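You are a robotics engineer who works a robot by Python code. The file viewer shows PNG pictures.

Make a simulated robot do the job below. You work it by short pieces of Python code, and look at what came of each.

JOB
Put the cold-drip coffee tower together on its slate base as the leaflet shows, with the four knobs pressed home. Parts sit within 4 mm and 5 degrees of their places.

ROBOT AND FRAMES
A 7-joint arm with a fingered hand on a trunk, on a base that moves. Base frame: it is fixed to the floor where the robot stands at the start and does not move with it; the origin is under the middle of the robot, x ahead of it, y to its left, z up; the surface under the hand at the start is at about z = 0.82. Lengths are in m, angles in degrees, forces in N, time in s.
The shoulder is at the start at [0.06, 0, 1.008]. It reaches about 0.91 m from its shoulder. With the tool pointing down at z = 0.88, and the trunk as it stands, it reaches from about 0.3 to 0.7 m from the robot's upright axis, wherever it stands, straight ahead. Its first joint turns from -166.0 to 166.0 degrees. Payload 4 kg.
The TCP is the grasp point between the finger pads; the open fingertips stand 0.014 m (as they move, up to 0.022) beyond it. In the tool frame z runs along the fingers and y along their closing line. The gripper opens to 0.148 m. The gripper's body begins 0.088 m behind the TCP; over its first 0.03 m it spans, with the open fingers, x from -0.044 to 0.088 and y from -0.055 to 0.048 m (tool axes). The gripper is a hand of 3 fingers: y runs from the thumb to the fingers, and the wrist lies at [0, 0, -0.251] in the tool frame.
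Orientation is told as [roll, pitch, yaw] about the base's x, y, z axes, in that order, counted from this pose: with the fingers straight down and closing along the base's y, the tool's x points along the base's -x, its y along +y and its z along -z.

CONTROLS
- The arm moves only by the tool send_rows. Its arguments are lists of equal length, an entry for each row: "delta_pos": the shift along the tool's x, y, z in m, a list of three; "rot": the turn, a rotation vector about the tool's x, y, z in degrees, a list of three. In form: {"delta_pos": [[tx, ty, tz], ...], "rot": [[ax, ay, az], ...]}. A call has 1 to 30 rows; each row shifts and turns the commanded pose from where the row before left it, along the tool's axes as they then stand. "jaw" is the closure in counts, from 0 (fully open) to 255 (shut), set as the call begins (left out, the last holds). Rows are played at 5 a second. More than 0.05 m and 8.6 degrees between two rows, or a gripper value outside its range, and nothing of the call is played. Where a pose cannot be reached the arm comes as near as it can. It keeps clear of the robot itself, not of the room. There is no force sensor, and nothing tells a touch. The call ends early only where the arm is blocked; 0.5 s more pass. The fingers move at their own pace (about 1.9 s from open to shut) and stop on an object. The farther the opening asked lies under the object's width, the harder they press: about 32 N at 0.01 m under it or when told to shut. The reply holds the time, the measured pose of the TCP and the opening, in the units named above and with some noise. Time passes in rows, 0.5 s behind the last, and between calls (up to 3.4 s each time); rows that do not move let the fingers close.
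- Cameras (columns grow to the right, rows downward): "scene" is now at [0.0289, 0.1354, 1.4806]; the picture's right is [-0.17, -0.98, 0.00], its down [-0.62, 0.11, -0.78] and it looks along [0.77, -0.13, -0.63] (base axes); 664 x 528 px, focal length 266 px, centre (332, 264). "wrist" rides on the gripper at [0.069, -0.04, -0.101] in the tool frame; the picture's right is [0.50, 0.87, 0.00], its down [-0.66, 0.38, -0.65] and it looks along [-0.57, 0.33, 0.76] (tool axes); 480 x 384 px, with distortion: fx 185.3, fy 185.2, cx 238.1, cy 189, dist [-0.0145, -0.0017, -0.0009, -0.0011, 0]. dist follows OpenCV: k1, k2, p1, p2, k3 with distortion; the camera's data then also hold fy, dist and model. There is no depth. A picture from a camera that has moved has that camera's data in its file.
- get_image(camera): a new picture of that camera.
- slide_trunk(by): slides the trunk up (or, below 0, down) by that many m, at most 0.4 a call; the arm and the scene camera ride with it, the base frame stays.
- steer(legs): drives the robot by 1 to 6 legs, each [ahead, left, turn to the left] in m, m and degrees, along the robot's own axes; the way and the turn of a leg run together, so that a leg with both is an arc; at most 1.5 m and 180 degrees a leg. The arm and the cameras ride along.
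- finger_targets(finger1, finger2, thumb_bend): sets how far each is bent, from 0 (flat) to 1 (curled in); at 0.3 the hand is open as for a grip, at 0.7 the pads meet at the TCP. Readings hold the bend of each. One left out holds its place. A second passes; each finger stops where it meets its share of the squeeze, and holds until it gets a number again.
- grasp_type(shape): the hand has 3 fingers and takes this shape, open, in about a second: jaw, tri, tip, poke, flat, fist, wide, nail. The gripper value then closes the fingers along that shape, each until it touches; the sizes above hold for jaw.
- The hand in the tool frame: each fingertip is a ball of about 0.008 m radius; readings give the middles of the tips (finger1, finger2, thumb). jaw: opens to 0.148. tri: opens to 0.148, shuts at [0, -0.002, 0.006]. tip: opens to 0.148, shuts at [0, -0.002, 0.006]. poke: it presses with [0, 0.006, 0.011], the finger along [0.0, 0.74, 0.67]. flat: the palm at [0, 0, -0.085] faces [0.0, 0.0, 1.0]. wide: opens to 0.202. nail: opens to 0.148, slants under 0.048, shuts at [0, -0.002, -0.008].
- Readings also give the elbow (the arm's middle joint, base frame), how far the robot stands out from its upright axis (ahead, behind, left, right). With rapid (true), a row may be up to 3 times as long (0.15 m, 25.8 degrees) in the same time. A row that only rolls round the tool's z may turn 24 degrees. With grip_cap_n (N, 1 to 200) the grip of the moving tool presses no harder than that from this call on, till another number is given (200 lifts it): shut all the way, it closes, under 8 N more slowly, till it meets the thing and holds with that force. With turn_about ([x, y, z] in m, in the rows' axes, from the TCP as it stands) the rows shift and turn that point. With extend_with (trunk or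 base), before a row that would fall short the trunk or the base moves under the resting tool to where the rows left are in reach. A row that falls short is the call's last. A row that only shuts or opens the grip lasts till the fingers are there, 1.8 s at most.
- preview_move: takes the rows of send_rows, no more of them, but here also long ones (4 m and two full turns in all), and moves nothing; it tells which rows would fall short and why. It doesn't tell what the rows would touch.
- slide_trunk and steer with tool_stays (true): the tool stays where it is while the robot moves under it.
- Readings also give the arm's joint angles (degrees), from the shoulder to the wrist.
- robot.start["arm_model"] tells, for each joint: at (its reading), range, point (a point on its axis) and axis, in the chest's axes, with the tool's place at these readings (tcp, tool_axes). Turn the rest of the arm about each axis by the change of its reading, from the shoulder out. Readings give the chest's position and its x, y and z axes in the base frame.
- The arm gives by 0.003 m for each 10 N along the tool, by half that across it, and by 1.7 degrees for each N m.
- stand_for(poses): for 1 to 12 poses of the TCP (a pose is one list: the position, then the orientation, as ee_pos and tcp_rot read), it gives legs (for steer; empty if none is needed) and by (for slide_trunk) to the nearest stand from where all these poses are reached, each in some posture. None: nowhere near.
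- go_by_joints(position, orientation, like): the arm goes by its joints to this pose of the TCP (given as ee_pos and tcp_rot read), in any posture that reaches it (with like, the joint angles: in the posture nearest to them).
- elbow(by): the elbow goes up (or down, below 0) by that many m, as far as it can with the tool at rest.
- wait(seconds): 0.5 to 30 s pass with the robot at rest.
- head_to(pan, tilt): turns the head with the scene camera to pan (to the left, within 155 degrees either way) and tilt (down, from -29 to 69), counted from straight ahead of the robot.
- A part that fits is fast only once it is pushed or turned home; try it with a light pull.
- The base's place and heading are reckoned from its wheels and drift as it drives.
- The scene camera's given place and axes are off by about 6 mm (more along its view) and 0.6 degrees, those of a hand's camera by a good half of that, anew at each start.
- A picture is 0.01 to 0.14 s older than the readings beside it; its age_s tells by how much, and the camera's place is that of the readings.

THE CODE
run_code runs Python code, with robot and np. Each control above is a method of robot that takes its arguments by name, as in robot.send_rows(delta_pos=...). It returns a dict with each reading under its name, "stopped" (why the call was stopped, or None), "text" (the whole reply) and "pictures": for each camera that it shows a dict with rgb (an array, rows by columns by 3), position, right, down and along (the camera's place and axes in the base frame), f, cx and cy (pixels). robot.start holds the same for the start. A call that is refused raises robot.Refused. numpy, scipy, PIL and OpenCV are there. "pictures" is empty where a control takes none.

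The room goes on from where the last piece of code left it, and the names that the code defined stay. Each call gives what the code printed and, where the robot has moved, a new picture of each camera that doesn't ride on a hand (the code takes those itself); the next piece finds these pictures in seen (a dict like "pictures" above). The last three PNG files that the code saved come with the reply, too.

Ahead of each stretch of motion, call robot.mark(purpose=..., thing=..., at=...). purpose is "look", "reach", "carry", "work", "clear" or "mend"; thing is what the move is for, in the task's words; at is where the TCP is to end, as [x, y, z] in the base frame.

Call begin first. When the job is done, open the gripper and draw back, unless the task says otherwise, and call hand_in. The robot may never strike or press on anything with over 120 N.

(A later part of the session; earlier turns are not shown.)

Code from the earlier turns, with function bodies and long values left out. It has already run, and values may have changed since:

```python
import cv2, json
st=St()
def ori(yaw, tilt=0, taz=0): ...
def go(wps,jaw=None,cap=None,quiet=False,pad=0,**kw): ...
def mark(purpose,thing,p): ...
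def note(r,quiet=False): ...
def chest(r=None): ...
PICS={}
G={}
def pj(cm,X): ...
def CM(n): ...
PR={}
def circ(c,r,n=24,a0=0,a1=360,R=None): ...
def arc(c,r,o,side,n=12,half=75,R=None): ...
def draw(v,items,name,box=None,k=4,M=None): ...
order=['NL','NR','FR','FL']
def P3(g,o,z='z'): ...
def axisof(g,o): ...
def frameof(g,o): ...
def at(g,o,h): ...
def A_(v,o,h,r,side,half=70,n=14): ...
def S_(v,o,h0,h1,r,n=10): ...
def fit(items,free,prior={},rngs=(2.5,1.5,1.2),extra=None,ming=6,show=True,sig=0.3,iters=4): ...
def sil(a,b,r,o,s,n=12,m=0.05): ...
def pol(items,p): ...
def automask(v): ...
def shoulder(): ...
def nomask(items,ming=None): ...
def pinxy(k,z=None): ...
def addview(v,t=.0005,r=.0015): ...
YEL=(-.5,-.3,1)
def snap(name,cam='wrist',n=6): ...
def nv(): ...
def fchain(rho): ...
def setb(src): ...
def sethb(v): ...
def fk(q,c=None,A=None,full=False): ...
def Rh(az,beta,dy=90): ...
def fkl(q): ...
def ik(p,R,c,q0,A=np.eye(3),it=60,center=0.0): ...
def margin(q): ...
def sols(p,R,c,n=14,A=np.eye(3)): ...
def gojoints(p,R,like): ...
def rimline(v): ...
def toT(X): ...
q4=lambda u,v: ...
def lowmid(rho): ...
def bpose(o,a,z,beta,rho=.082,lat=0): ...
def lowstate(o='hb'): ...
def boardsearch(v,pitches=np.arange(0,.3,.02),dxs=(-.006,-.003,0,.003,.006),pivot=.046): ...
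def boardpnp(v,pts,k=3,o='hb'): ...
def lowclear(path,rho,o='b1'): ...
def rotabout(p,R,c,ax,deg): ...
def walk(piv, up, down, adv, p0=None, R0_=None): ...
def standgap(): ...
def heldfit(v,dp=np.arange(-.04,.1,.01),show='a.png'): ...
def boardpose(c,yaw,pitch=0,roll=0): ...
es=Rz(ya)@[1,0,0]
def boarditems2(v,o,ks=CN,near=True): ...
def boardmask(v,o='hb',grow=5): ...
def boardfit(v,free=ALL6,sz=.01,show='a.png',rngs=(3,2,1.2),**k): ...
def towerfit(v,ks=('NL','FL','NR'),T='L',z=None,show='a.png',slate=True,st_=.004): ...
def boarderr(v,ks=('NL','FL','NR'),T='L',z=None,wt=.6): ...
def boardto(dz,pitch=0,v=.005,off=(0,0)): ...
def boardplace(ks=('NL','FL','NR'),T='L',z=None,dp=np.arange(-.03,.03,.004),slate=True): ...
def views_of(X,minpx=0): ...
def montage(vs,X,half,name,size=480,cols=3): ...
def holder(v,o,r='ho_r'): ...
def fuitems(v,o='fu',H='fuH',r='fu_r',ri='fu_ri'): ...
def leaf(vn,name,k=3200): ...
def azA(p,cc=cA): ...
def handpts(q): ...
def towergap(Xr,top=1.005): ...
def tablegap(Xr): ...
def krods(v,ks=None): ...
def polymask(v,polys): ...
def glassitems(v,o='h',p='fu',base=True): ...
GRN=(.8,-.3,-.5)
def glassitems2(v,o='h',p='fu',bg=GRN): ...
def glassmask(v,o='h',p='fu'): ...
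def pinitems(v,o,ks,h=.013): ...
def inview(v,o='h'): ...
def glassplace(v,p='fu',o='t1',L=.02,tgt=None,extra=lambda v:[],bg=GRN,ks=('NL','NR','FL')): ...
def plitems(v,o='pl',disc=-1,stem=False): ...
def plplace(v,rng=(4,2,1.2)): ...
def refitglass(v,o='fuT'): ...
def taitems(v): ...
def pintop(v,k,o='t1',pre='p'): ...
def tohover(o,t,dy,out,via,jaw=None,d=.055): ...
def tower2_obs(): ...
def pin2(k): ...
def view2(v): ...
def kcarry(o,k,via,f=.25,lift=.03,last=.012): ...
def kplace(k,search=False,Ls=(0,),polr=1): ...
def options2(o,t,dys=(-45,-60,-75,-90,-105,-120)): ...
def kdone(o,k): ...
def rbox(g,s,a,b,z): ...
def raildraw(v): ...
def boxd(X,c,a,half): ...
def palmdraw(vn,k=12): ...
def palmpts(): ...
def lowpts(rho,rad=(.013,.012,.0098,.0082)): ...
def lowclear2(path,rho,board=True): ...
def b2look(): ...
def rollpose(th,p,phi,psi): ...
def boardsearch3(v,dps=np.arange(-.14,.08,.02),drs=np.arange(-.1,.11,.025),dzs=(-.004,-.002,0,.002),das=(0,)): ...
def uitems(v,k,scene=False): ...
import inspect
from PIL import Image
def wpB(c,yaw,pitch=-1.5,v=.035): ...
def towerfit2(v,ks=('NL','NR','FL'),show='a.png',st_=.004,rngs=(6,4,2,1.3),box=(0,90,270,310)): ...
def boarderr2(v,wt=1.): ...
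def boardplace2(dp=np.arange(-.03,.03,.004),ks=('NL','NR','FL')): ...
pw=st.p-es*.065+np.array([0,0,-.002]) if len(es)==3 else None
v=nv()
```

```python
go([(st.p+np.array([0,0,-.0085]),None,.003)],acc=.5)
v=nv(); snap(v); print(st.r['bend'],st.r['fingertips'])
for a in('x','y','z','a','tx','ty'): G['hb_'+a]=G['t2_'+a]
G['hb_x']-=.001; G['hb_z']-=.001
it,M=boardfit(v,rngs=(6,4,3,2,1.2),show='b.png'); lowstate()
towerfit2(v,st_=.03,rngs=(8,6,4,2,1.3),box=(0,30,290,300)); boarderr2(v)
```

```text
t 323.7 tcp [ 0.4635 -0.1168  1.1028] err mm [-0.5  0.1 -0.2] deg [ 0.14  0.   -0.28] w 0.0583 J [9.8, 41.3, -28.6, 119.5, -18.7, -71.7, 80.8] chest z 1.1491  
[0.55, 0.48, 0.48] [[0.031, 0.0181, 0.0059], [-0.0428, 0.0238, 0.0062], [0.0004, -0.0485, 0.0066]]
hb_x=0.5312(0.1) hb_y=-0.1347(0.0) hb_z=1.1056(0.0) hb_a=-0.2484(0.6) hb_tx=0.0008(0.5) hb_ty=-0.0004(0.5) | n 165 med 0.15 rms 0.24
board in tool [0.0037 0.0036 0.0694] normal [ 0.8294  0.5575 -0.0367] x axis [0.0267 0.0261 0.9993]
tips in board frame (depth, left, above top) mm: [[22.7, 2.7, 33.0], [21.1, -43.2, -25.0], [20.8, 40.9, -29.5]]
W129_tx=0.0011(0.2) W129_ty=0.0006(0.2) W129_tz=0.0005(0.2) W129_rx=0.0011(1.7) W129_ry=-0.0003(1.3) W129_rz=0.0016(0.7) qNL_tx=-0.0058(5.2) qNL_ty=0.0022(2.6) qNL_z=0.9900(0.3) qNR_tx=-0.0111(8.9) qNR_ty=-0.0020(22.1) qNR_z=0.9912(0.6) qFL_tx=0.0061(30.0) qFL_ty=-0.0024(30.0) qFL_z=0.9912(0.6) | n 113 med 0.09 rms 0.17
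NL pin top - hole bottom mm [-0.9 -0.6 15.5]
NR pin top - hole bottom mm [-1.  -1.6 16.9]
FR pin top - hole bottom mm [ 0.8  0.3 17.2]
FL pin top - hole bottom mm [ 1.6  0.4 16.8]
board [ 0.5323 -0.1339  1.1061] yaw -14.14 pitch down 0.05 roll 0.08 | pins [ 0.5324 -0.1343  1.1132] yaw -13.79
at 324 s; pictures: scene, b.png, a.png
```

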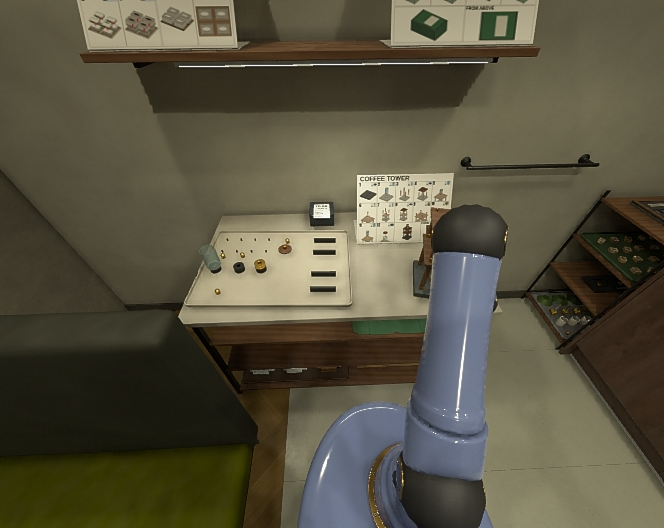

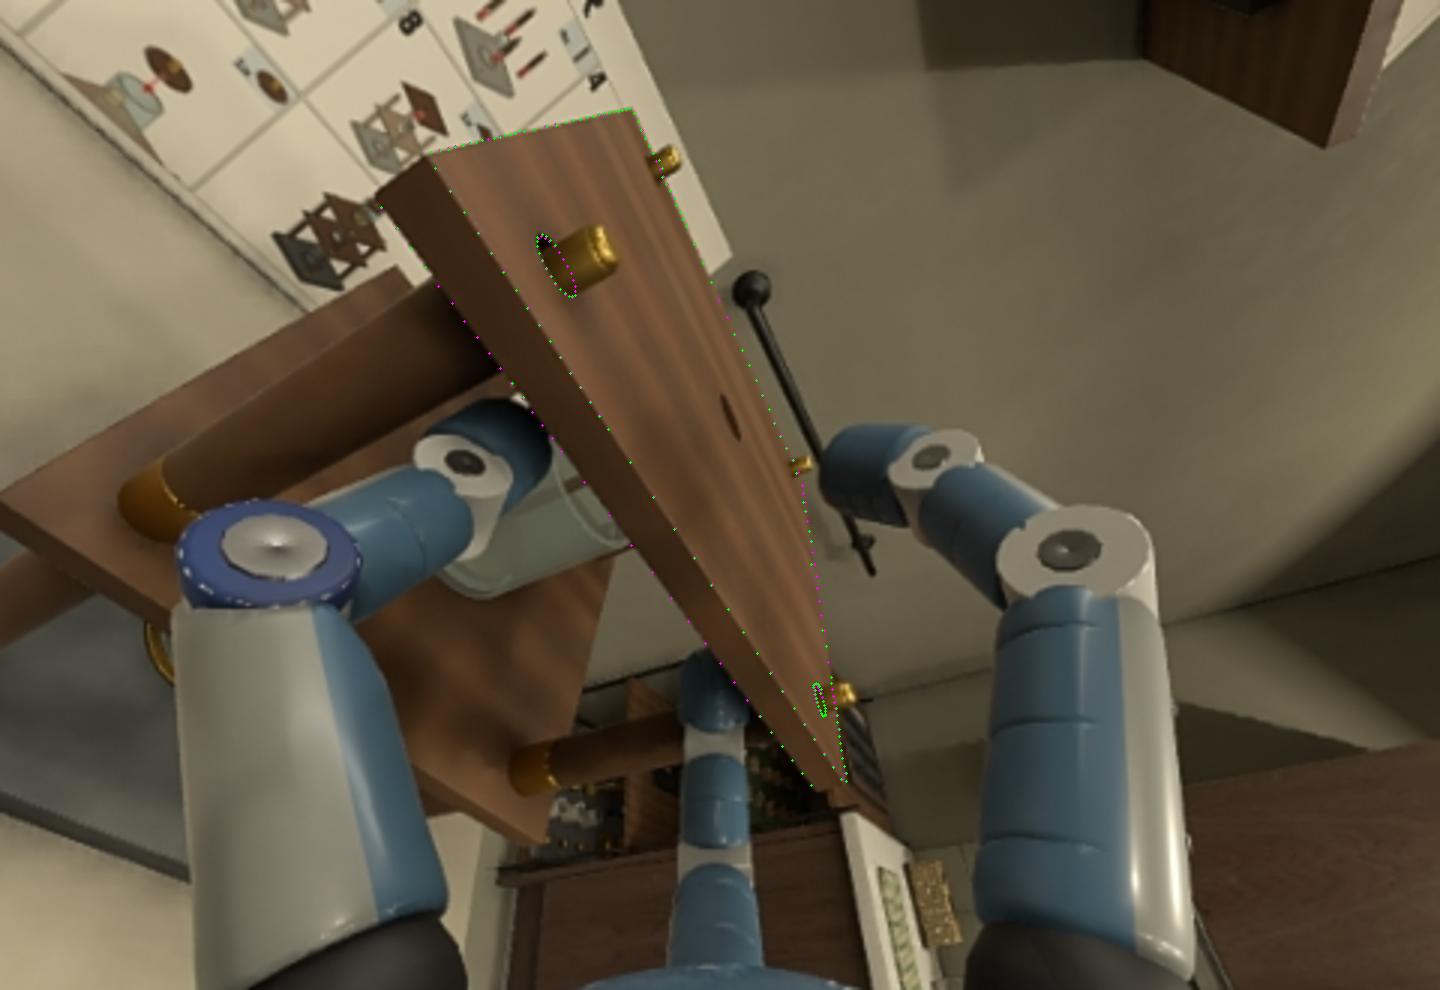

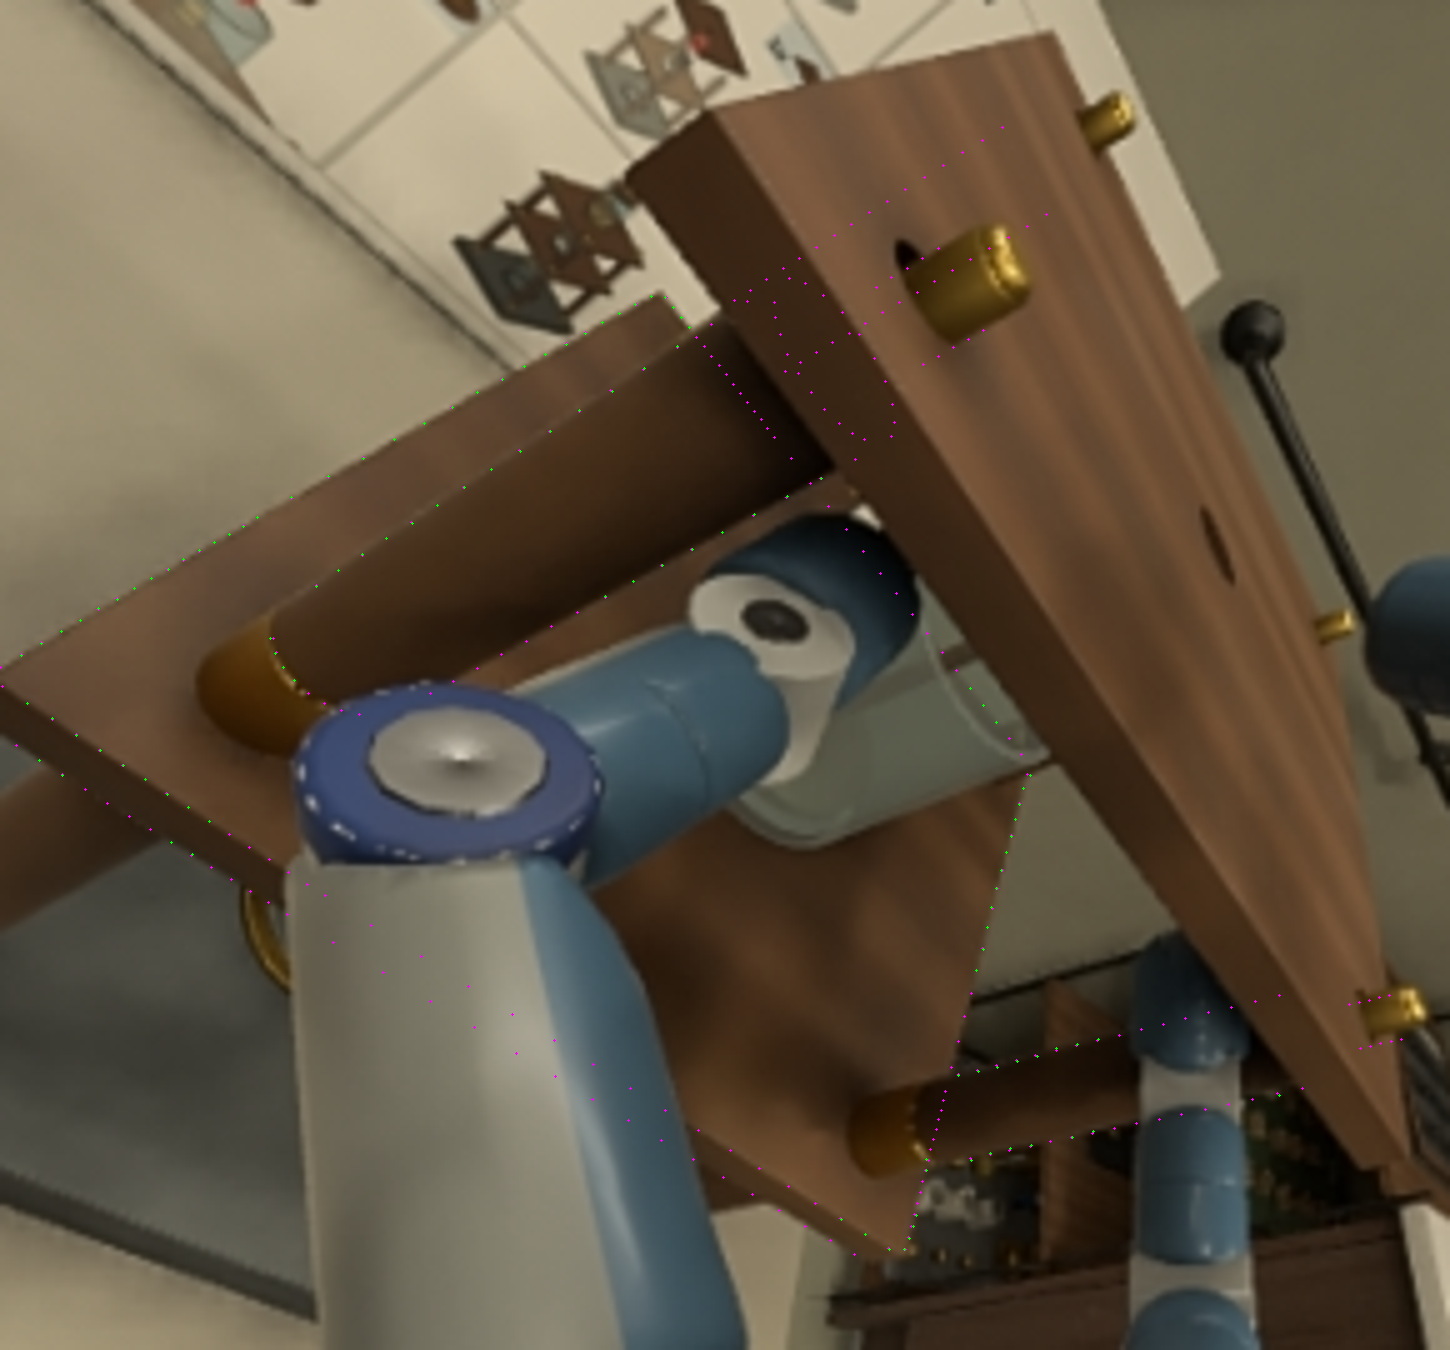

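```python
G.update(t2_x=st.bc[0],t2_y=st.bc[1],t2_z=1.1058,t2_a=np.radians(-14.1),t2_tx=0.,t2_ty=0.)
KN={'k1':(0.514,0.716),'k2':(0.717,0.662),'k3':(0.715,0.745),'k4':(0.806,0.475)}
for k in KN:
    print(k, views_of(np.r_[KN[k],.835]))
print({k:round(float(G[k]),4) for k in ['pr','ptr','rr','sr','rh','rc','bt','Kh','Kt','pt_z','pt_r']})
```

```text
k1 [('W79', 0.199, [397.0, 32.0], 56), ('W78', 0.281, [335.0, 41.0], 67), ('W85', 0.29, [401.0, 192.0], 33), ('W86', 0.293, [404.0, 192.0], 33), ('W84', 0.322, [382.0, 166.0], 41), ('W6', 0.326, [439.0, 192.0], 30), ('W7', 0.326, [439.0, 192.0], 30), ('W5', 0.396, [380.0, 151.0], 44), ('W0', 0.928, [319.0, 275.0], 22)]
k2 [('W104', 0.189, [247.0, 84.0], 76), ('W105', 0.19, [246.0, 88.0], 76), ('W110', 0.196, [318.0, 41.0], 71), ('W111', 0.196, [318.0, 36.0], 71), ('W98', 0.198, [186.0, 115.0], 66), ('W99', 0.198, [183.0, 115.0], 66), ('W92', 0.208, [101.0, 138.0], 53), ('W93', 0.208, [102.0, 138.0], 53), ('W38', 0.209, [69.0, 46.0], 71), ('W39', 0.209, [69.0, 47.0], 71), ('W27', 0.217, [112.0, 22.0], 76), ('W28', 0.217, [113.0, 22.0], 76), ('W79', 0.227, [209.0, 194.0], 47), ('W103', 0.245, [243.0, 75.0], 79), ('W109', 0.248, [298.0, 32.0], 76), ('W97', 0.251, [191.0, 100.0], 71), ('W44', 0.256, [21.0, 36.0], 68), ('W91', 0.256, [122.0, 112.0], 60), ('W37', 0.26, [102.0, 38.0], 77), ('W26', 0.269, [143.0, 25.0], 82), ('W78', 0.307, [213.0, 158.0], 58), ('W7', 0.319, [282.0, 248.0], 31), ('W6', 0.32, [282.0, 249.0], 30), ('W85', 0.36, [277.0, 264.0], 26), ('W86', 0.361, [279.0, 264.0], 26), ('W84', 0.385, [277.0, 239.0], 33), ('W5', 0.394, [270.0, 203.0], 44), ('W4', 0.555, [402.0, 173.0], 37), ('W0', 0.952, [272.0, 283.0], 22)]
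k3 [('W92', 0.179, [182.0, 92.0], 67), ('W93', 0.179, [182.0, 92.0], 67), ('W99', 0.188, [262.0, 66.0], 73), ('W98', 0.189, [264.0, 65.0], 73), ('W104', 0.203, [341.0, 16.0], 65), ('W105', 0.203, [338.0, 22.0], 65), ('W91', 0.235, [187.0, 75.0], 71), ('W97', 0.244, [253.0, 59.0], 77), ('W79', 0.255, [266.0, 215.0], 40), ('W103', 0.256, [313.0, 23.0], 70), ('W78', 0.328, [257.0, 177.0], 52), ('W6', 0.382, [313.0, 264.0], 25), ('W7', 0.382, [313.0, 264.0], 25), ('W85', 0.406, [317.0, 271.0], 23), ('W86', 0.408, [318.0, 271.0], 23), ('W84', 0.429, [312.0, 246.0], 29), ('W5', 0.446, [296.0, 219.0], 38), ('W4', 0.612, [437.0, 172.0], 33), ('W0', 1.02, [281.0, 289.0], 20)]
k4 [('W111', 0.265, [215.0, 203.0], 45), ('W110', 0.267, [215.0, 205.0], 44), ('W19', 0.268, [192.0, 173.0], 54), ('W20', 0.268, [191.0, 173.0], 54), ('W7', 0.298, [147.0, 228.0], 33), ('W104', 0.298, [169.0, 215.0], 38), ('W6', 0.299, [146.0, 229.0], 33), ('W27', 0.301, [163.0, 205.0], 44), ('W28', 0.301, [163.0, 206.0], 44), ('W105', 0.301, [169.0, 216.0], 38), ('W18', 0.305, [181.0, 132.0], 61), ('W109', 0.306, [217.0, 178.0], 52), ('W79', 0.324, [34.0, 186.0], 31), ('W38', 0.329, [88.0, 220.0], 37), ('W39', 0.329, [88.0, 220.0], 37), ('W98', 0.338, [123.0, 224.0], 32), ('W99', 0.339, [121.0, 225.0], 32), ('W103', 0.339, [177.0, 191.0], 45), ('W26', 0.342, [174.0, 182.0], 51), ('W37', 0.362, [105.0, 191.0], 44), ('W92', 0.371, [49.0, 245.0], 26), ('W93', 0.371, [49.0, 245.0], 26), ('W17', 0.372, [314.0, 102.0], 64), ('W97', 0.373, [136.0, 201.0], 39), ('W5', 0.377, [168.0, 183.0], 47), ('W44', 0.382, [14.0, 198.0], 38), ('W78', 0.386, [82.0, 150.0], 42), ('W85', 0.391, [163.0, 268.0], 24), ('W86', 0.391, [165.0, 268.0], 24), ('W91', 0.399, [70.0, 213.0], 34), ('W84', 0.412, [174.0, 244.0], 31), ('W115', 0.472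, [340.0, 106.0], 59), ('W4', 0.506, [310.0, 201.0], 41), ('W0', 0.858, [230.0, 274.0], 24)]
{'pr': 0.004, 'ptr': 0.004, 'rr': 0.0088, 'sr': 0.0083, 'rh': 0.005, 'rc': 0.0077, 'bt': 0.0096, 'Kh': 0.1037, 'Kt': 0.1222, 'pt_z': 0.0135, 'pt_r': 0.0027}
at 324 s; pictures: none, as the robot has not moved
```

```python
montage(['W92','W99','W104','W79','W6','W85'],np.r_[KN['k3'],.834],.018,'a.png')
montage(['W104','W110','W98','W92','W79','W6'],np.r_[KN['k2'],.834],.018,'b.png')
print([ (k,PICS[k]['cam']) for k in PICS if k[0]!='W'])
# leaflet views
X=np.array([.79,-.05,.93]); print(views_of(X)[:14])
```

```text
[('S2', 'scene'), ('S3', 'scene'), ('S4', 'scene'), ('S5', 'scene'), ('S0', 'scene'), ('S15', 'scene'), ('S16', 'scene'), ('S17', 'scene'), ('S21', 'scene'), ('S26', 'scene'), ('S36', 'scene'), ('S44', 'scene'), ('S51', 'scene'), ('S58', 'scene'), ('S59', 'scene'), ('S60', 'scene'), ('S_b1', 'scene'), ('S_b2', 'scene'), ('S_a1', 'scene'), ('S_a2', 'scene'), ('S_a3', 'scene'), ('S_a4', 'scene'), ('S_a5', 'scene'), ('S_a6', 'scene'), ('S_a7', 'scene'), ('S_a8', 'scene'), ('S_a9', 'scene'), ('S_c1', 'scene'), ('S_c2', 'scene')]
[('W1', 0.23, [318.0, 75.0], 31), ('W102', 0.306, [374.0, 28.0], 56), ('W101', 0.322, [365.0, 27.0], 57), ('W100', 0.327, [361.0, 32.0], 58), ('W14', 0.344, [393.0, 301.0], 15), ('W13', 0.346, [392.0, 299.0], 15), ('W12', 0.347, [393.0, 298.0], 15), ('W8', 0.348, [383.0, 280.0], 17), ('W9', 0.348, [389.0, 292.0], 15), ('W10', 0.349, [388.0, 293.0], 14), ('W11', 0.35, [386.0, 288.0], 15), ('W83', 0.368, [433.0, 166.0], 35), ('W82', 0.375, [428.0, 161.0], 37), ('W81', 0.382, [420.0, 157.0], 38)]
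at 324 s; pictures: a.png, b.png
```

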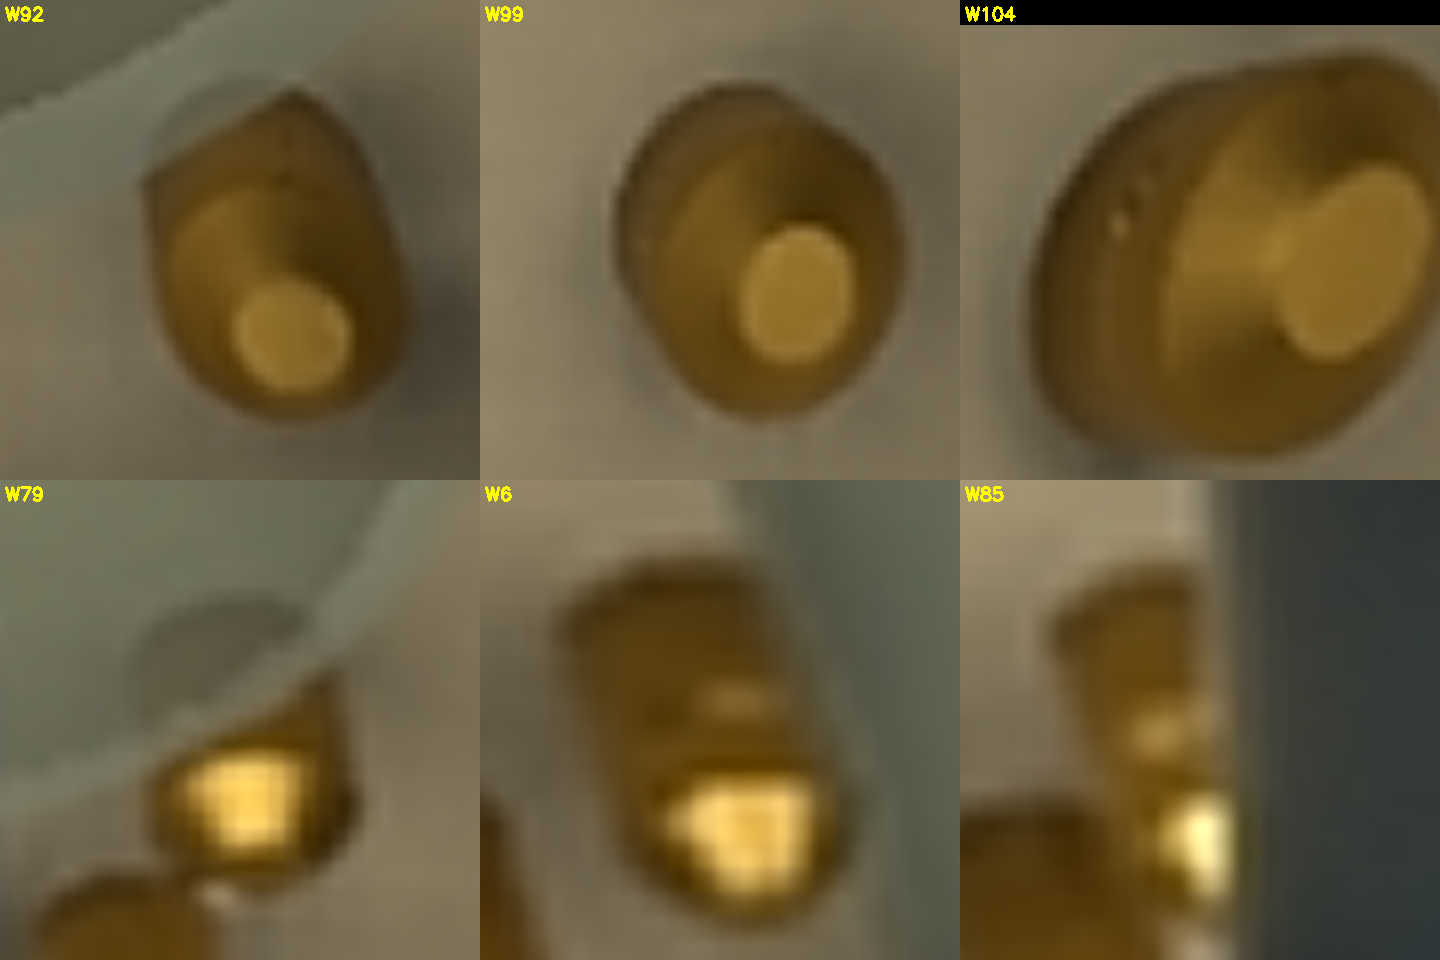

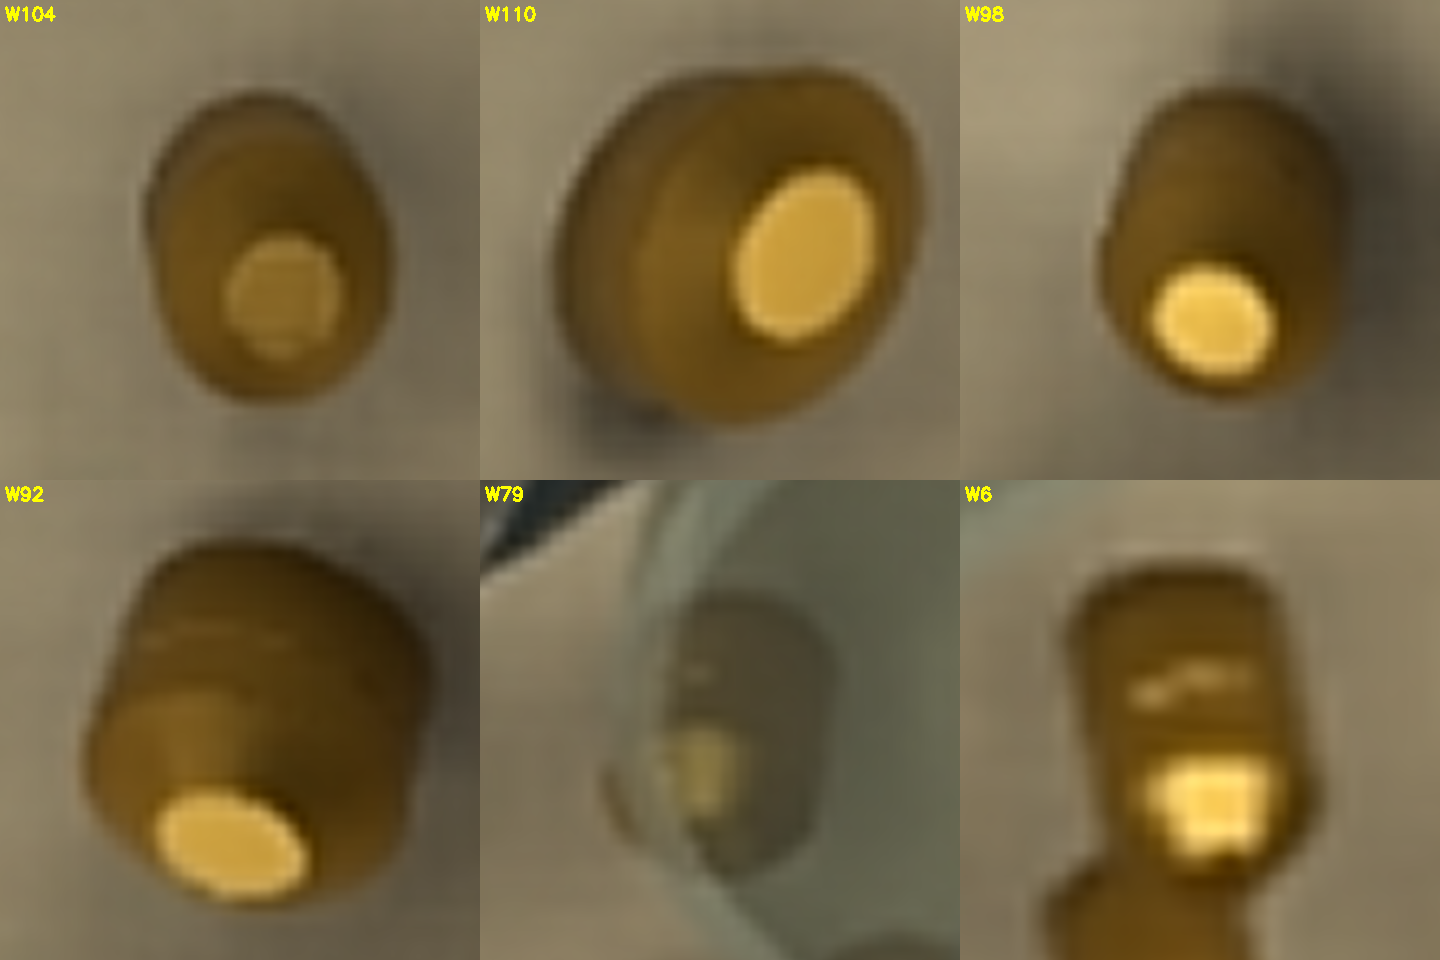

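```python
G.update(kr=.0098,kh=.018,kt=.024,kq=.0045)
for k,xy in KN.items(): G.update({k+'_x':xy[0],k+'_y':xy[1],k+'_z':G['ty_z'],k+'_tx':0.,k+'_ty':0.})
BR=(-.2,.3,1)
def knobitems(v,o,top=True,parts='sbf',p=BR):
    it=[]
    if 's' in parts: it+=[(v,lambda g,c,s=s:sil(at(g,o,.001),at(g,o,'kh'),g['kr'],c,s,6)) for s in(1,-1)]
    if 'b' in parts: it+=[(v,lambda g,c:arc(at(g,o,0.),g['kr'],c,'near',12,75,frameof(g,o)))]
    d=CM(v)[0]-P3(G,o); el=np.degrees(np.arcsin(d@axisof(G,o)/np.linalg.norm(d)))
    if 'f' in parts and el>56: it+=[(v,lambda g,c:arc(at(g,o,'kh'),g['kr'],c,'far',12,75,frameof(g,o)))]
    it=pol(it,p)
    if top and el>40: it+=pol([(v,lambda g,c:circ(at(g,o,'kt'),g['kq'],16,R=frameof(g,o)))],(-1,-.8,-.2))
    return it
KV={'k1':['W79','W78','W85','W84','W6'],'k2':['W104','W110','W98','W92','W38','W27','W6','W78'],'k3':['W99','W98','W105','W97','W103'],'k4':['W111','W19','W104','W27','W7','W18']}
its=sum([knobitems(v,k) for k in KV for v in KV[k]],[])
its=nomask(its)
fr=[k+a for k in KN for a in('_x','_y')]+['kr','kh','kt','kq']
M=fit(its,fr,{},rngs=(3,2,1.5),ming=4)
vs=sorted(set(sum(KV.values(),[]))); print([ (v_, v_+'_tx' in G) for v_ in vs])
def drawm(pairs,items,M,name,half=.02,size=360,cols=4):
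    ims=[]
    for v,X in pairs:
        cm=CM(v); q=pj(cm,np.array([X]))[0]; r=int(np.ceil(half*(185 if PICS[v]['cam']=='wrist' else 266)/np.linalg.norm(np.array(X)-cm[0])*1.2)); x,y=int(round(q[0])),int(round(q[1]))
        k=max(2,int(np.ceil(size/(2*r)))); a=draw(v,items,None,(x-r,y-r,x+r,y+r),k,M); a=cv2.resize(a,(size,size),interpolation=cv2.INTER_AREA); cv2.putText(a,v,(5,20),0,.6,(255,255,0),2); ims.append(a)
    while len(ims)%cols: ims.append(ims[0]*0)
    Image.fromarray(np.vstack([np.hstack(ims[i:i+cols]) for i in range(0,len(ims),cols)])).save(name)
drawm([(v,at(G,k,.012)) for k in KV for v in KV[k]],its,M,'a.png',size=260,cols=6)
```

```text
k1_x=0.5167(0.0) k1_y=0.7179(0.1) k2_x=0.7181(0.0) k2_y=0.6626(0.0) k3_x=0.7173(0.0) k3_y=0.7474(0.0) k4_x=0.8041(0.1) k4_y=0.4735(0.1) kr=0.0088(0.0) kh=0.0173(0.1) kt=0.0224(0.1) kq=0.0040(0.0) | n 912 med 0.32 rms 0.53
[('W103', False), ('W104', False), ('W105', False), ('W110', False), ('W111', False), ('W18', True), ('W19', True), ('W27', False), ('W38', False), ('W6', True), ('W7', False), ('W78', True), ('W79', False), ('W84', False), ('W85', False), ('W92', False), ('W97', False), ('W98', False), ('W99', False)]
at 324 s; pictures: a.png
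```

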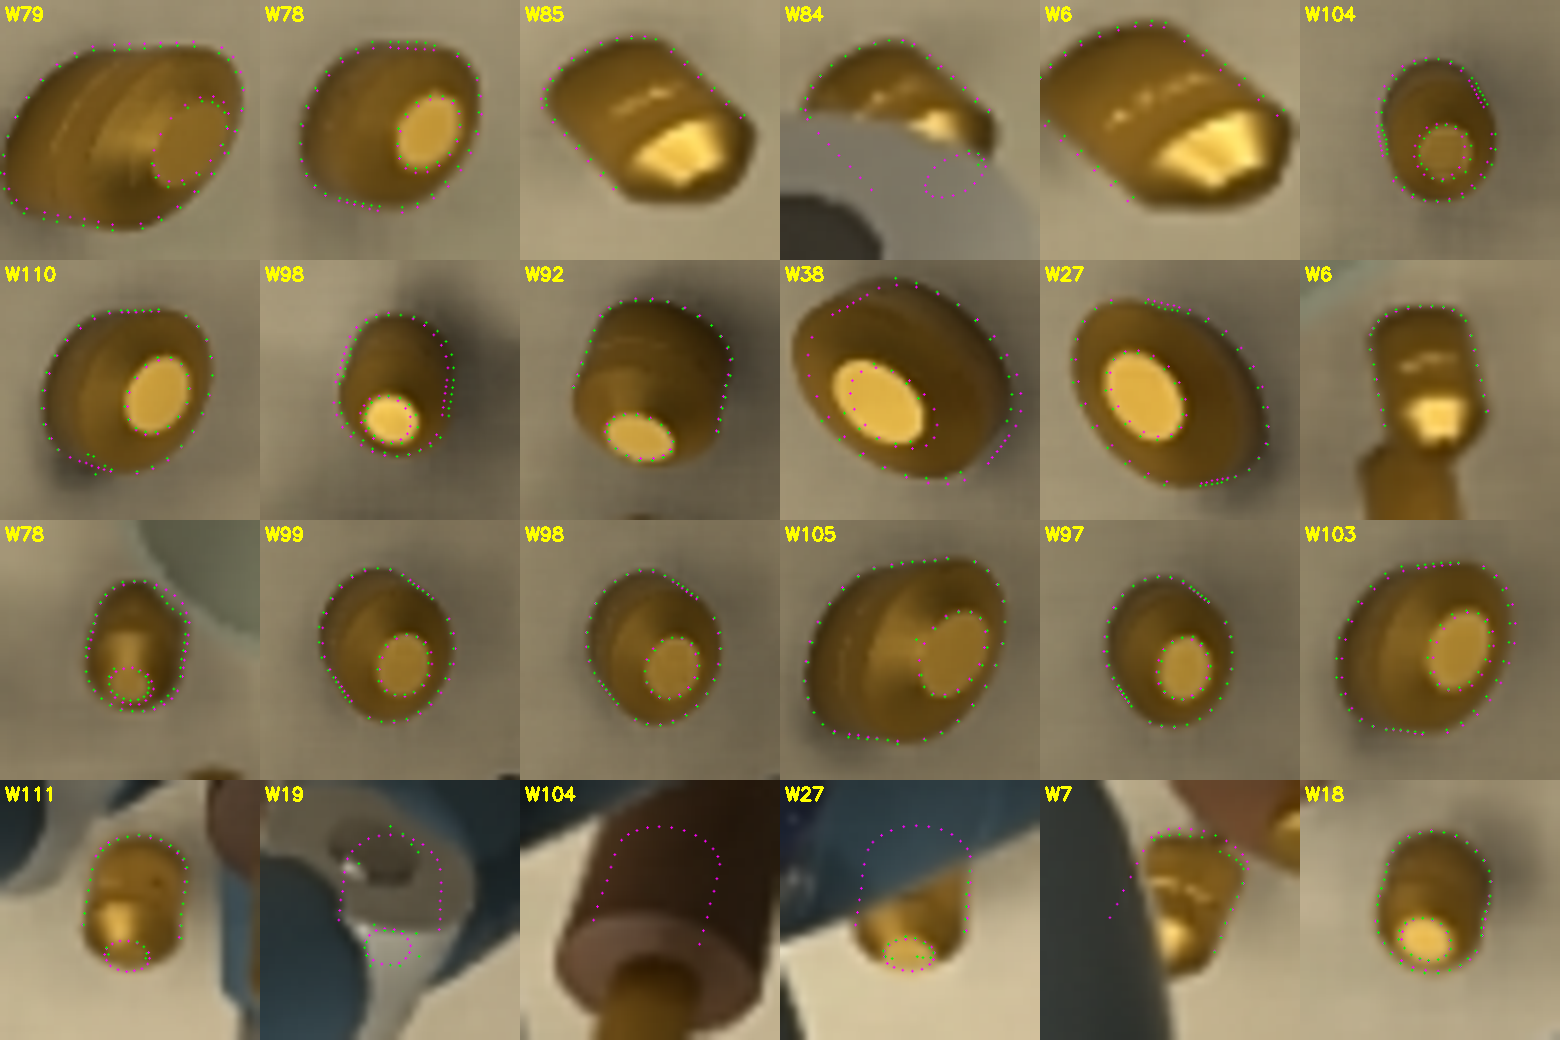

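```python
KV={'k1':['W79','W78','W85','W6'],'k2':['W104','W110','W92','W27','W6','W78'],'k3':['W99','W98','W105','W97','W103'],'k4':['W111','W18']}
its=nomask(sum([knobitems(v,k) for k in KV for v in KV[k]],[]))
new=[v_ for v_ in sorted(set(sum(KV.values(),[]))) if v_+'_tx' not in G]
for v_ in new: addview(v_,.001,.001)
fr=[k+a for k in KN for a in('_x','_y')]+['kr','kh','kt','kq']
M=fit(its,fr+[v_+'_t'+a for v_ in new for a in 'xyz'],PR,rngs=(2,1.5,1.2),ming=4,show=fr)
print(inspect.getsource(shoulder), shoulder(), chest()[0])
sh0=shoulder()-chest()[0]
def need(p,S,z=None):
    s=np.array([S[0],S[1],chest()[0][2]])+sh0
    if z is not None: s[2]=z
    d=np.array(p)-s; az=np.degrees(np.arctan2(d[1],d[0]))
    for t in np.arange(0,30,.5):
        R=ori(0,t,az)
        if np.linalg.norm(np.array(p)+R@[0,0,-.251]-s)<=.65: return t
    return 99
T={k:np.r_[G[k+'_x'],G[k+'_y'],.842] for k in KN}; T.update(valve=[.633,.57,.865],tank=[.643,.759,.925],lid=[.75,.478,.86])
T.update({k:np.r_[pinxy(k)[:2],1.16] for k in order}); T.update(valveT=[.532,-.134,1.17],tankT=[.532,-.134,1.25],lidT=[.532,-.134,1.27])
for vv in(.15,.18,.21,.24,.27,.30,.33):
    print(vv,{k:need(p,(.125,vv)) for k,p in T.items()})
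```

```text
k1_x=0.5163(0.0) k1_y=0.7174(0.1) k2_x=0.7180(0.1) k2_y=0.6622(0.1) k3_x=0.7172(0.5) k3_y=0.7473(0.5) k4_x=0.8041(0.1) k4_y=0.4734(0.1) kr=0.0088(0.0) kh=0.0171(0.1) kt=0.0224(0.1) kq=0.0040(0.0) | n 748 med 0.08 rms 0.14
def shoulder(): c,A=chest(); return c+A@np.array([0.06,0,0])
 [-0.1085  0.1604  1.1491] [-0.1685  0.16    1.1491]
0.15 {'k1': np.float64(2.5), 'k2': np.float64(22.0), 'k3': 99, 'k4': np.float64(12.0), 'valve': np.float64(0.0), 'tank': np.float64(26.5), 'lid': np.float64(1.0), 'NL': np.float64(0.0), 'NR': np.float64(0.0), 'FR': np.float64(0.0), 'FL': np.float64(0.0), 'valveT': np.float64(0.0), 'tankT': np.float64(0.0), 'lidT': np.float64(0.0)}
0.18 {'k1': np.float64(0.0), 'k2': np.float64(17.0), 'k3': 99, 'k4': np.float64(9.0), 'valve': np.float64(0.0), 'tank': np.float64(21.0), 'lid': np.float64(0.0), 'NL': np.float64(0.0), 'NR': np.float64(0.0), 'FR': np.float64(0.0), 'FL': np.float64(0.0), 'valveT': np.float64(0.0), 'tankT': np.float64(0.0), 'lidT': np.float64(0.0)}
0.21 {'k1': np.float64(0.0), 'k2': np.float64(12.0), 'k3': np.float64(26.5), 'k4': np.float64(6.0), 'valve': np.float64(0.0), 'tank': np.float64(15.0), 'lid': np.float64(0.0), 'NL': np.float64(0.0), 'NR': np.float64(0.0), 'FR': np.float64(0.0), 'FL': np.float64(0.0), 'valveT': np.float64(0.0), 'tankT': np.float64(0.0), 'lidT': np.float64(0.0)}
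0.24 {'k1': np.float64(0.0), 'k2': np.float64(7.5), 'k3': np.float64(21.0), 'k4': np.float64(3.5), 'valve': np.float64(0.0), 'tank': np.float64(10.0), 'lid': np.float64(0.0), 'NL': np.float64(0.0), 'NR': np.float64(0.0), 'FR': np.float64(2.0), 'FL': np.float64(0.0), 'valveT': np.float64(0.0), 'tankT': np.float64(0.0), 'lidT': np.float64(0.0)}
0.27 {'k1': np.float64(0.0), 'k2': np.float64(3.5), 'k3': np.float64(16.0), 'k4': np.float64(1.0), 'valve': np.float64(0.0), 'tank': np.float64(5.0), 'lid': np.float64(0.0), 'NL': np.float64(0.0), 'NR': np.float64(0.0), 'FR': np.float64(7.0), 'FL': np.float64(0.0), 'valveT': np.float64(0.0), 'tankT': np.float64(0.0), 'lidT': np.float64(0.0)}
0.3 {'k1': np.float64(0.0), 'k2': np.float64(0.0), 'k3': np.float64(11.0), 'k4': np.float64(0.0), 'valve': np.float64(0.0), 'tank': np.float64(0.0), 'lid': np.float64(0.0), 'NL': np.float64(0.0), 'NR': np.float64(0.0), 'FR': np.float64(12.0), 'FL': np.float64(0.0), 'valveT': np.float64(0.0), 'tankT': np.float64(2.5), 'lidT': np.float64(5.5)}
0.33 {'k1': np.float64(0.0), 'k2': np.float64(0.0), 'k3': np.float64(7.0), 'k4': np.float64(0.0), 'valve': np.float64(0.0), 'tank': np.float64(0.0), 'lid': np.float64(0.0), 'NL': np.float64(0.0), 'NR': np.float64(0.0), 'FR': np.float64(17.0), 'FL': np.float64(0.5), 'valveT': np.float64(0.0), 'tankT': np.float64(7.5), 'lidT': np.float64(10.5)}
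at 324 s; pictures: none, as the robot has not moved
```

```python
print(GRN,YEL)
print({k:round(float(G[k]),4) for k in G if k.startswith(('ta_','gl_','ho_','sg_'))})
Xt=np.r_[G['ta_x'],G['ta_y'],.89]; print(views_of(Xt))
montage(['W78','W79','W6','W5','W91','W84'],Xt,.075,'a.png')
Image.fromarray(PICS['S_a9']['rgb']).resize((1328,1056),Image.LANCZOS).save('b.png')
print(sorted(set((tuple(L['stands out']),) for L in st.log if 'stands out' in L))[:5])
```

```text
(0.8, -0.3, -0.5) (-0.5, -0.3, 1)
{'ho_r': 0.0214, 'ho_z': 0.0, 'ho_x': 0.638, 'ho_y': 0.66, 'ho_tx': 0.0, 'ho_ty': 0.0, 'ta_x': 0.6433, 'ta_y': 0.7593, 'ta_z': 0.8508, 'ta_tx': 0.0, 'ta_ty': 0.0, 'ta_r': 0.0288, 'ta_ri': 0.0265, 'ta_f': 0.003, 'ta_rd': 0.0285}
[('W79', 0.194, [330.0, 221.0], 34), ('W78', 0.262, [299.0, 169.0], 51), ('W6', 0.35, [373.0, 285.0], 18), ('W7', 0.35, [374.0, 284.0], 18), ('W85', 0.354, [368.0, 288.0], 17), ('W86', 0.356, [370.0, 287.0], 17), ('W84', 0.373, [356.0, 255.0], 25), ('W5', 0.404, [338.0, 225.0], 33), ('W0', 0.986, [299.0, 299.0], 18)]
[((0.389, 0.322, 0.323, 0.563),), ((0.39, 0.322, 0.323, 0.564),), ((0.39, 0.322, 0.324, 0.563),), ((0.391, 0.322, 0.323, 0.57),), ((0.396, 0.327, 0.323, 0.552),)]
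at 324 s; pictures: a.png, b.png
```

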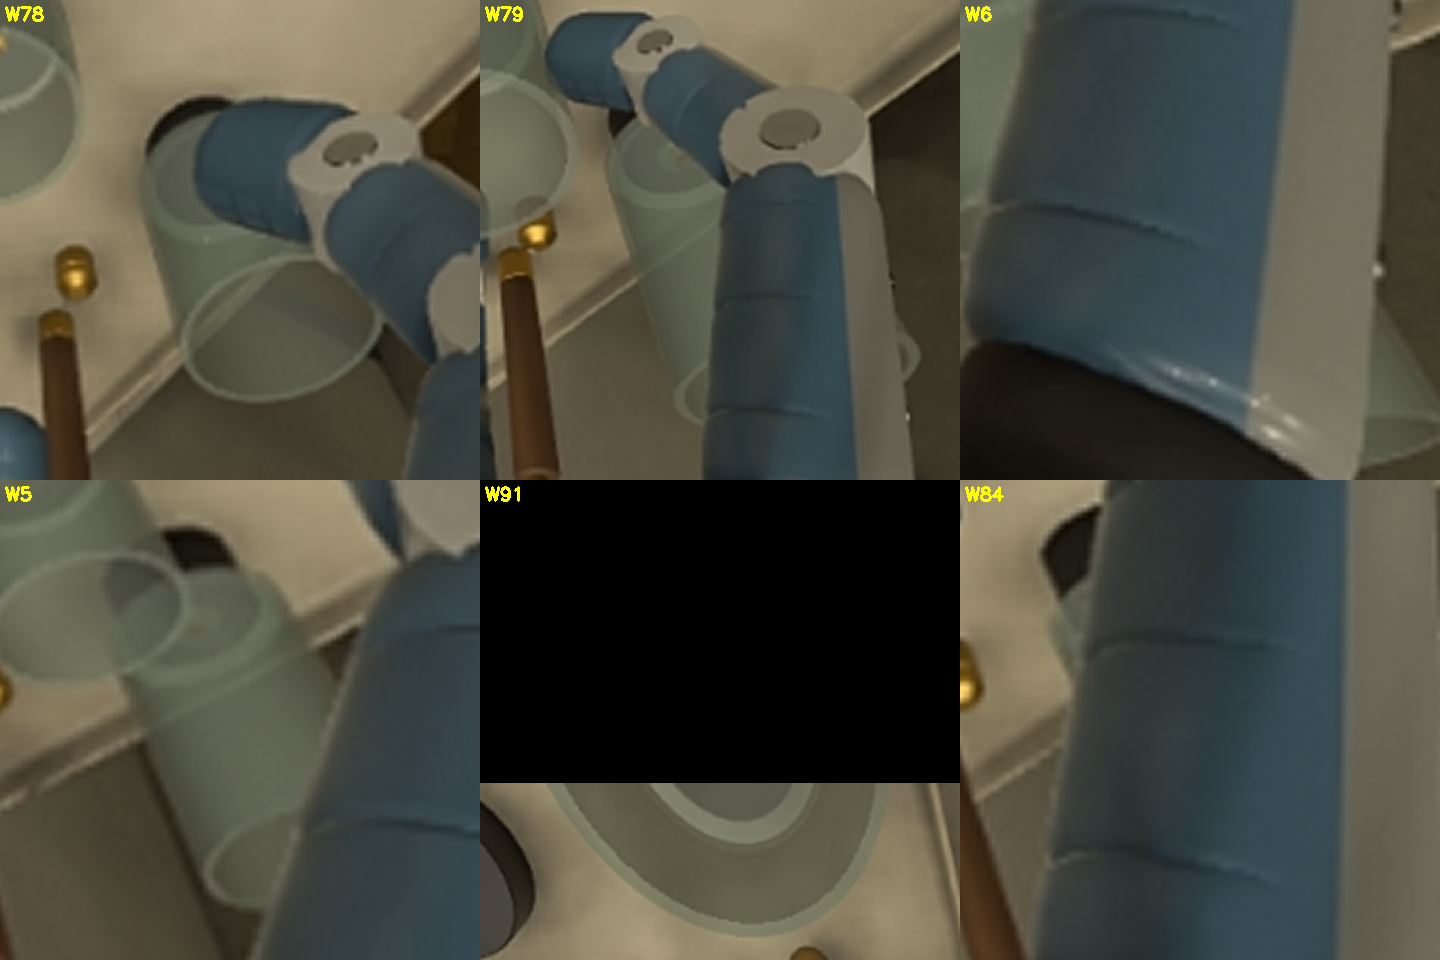

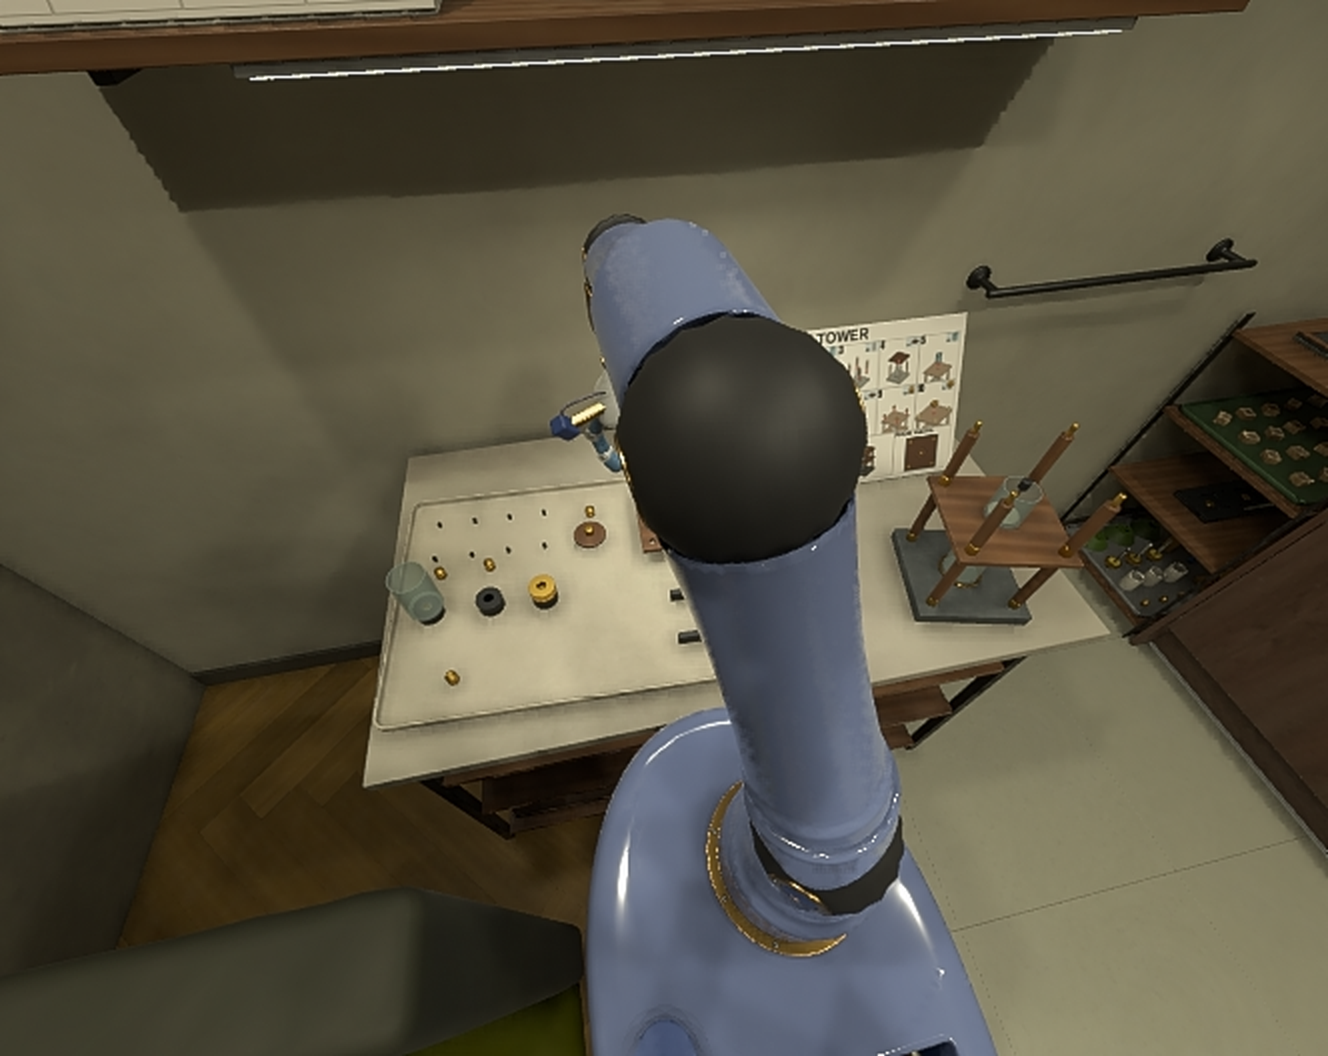

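```python
print(G['taH'],{k:round(float(G[k]),4) for k in G if k.startswith('fu')}); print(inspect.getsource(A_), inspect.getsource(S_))
def tankrim(v): return pol(A_(v,'ta','taH','ta_r','far',85,20),1)+A_(v,'ta','taH','ta_ri','far',85,20)+A_(v,'ta','taH','ta_r','near',80,20)+pol(A_(v,'ta','taH','ta_ri','near',70,20),1)
TV=['W78','W79','W5','W91','W92','W97','W98']
its=[]
for v_ in TV:
    automask(v_); its+=tankrim(v_)+pol(S_(v_,'ta',.004,'taH','ta_r'),1)
M=fit(its,['ta_x','ta_y','taH','ta_r','ta_ri'],{},rngs=(2,1.5,1.2),ming=3)
ims=[cv2.resize(draw(v_,its,None,b,4,M),(600,600)) for v_,b in(('W78',(245,110,375,240)),('W79',(270,160,420,310)),('W5',(300,180,390,270)),('W91',(120,0,270,150)),('W92',(90,0,290,200)),('W98',(190,0,390,200)))]
Image.fromarray(np.vstack([np.hstack(ims[:3]),np.hstack(ims[3:])])).save('a.png')
```

```text
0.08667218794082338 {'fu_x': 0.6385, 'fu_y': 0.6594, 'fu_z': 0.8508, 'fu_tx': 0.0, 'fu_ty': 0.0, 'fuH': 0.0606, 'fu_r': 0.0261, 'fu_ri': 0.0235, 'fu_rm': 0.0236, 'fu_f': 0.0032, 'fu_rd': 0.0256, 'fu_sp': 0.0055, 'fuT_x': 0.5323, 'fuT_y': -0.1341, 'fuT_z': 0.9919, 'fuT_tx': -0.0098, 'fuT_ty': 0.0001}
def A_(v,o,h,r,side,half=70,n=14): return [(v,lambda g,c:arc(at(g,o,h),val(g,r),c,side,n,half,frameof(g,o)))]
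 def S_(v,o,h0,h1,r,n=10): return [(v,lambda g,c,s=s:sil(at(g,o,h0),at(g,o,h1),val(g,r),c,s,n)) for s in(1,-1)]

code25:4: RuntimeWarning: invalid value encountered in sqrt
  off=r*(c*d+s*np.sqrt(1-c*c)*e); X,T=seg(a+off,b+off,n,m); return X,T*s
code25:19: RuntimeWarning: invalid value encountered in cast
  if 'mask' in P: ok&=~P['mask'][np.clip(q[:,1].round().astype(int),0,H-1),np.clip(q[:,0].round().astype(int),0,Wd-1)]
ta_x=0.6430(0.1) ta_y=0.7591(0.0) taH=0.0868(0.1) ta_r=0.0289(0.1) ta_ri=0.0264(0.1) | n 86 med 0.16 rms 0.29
at 324 s; pictures: a.png
```

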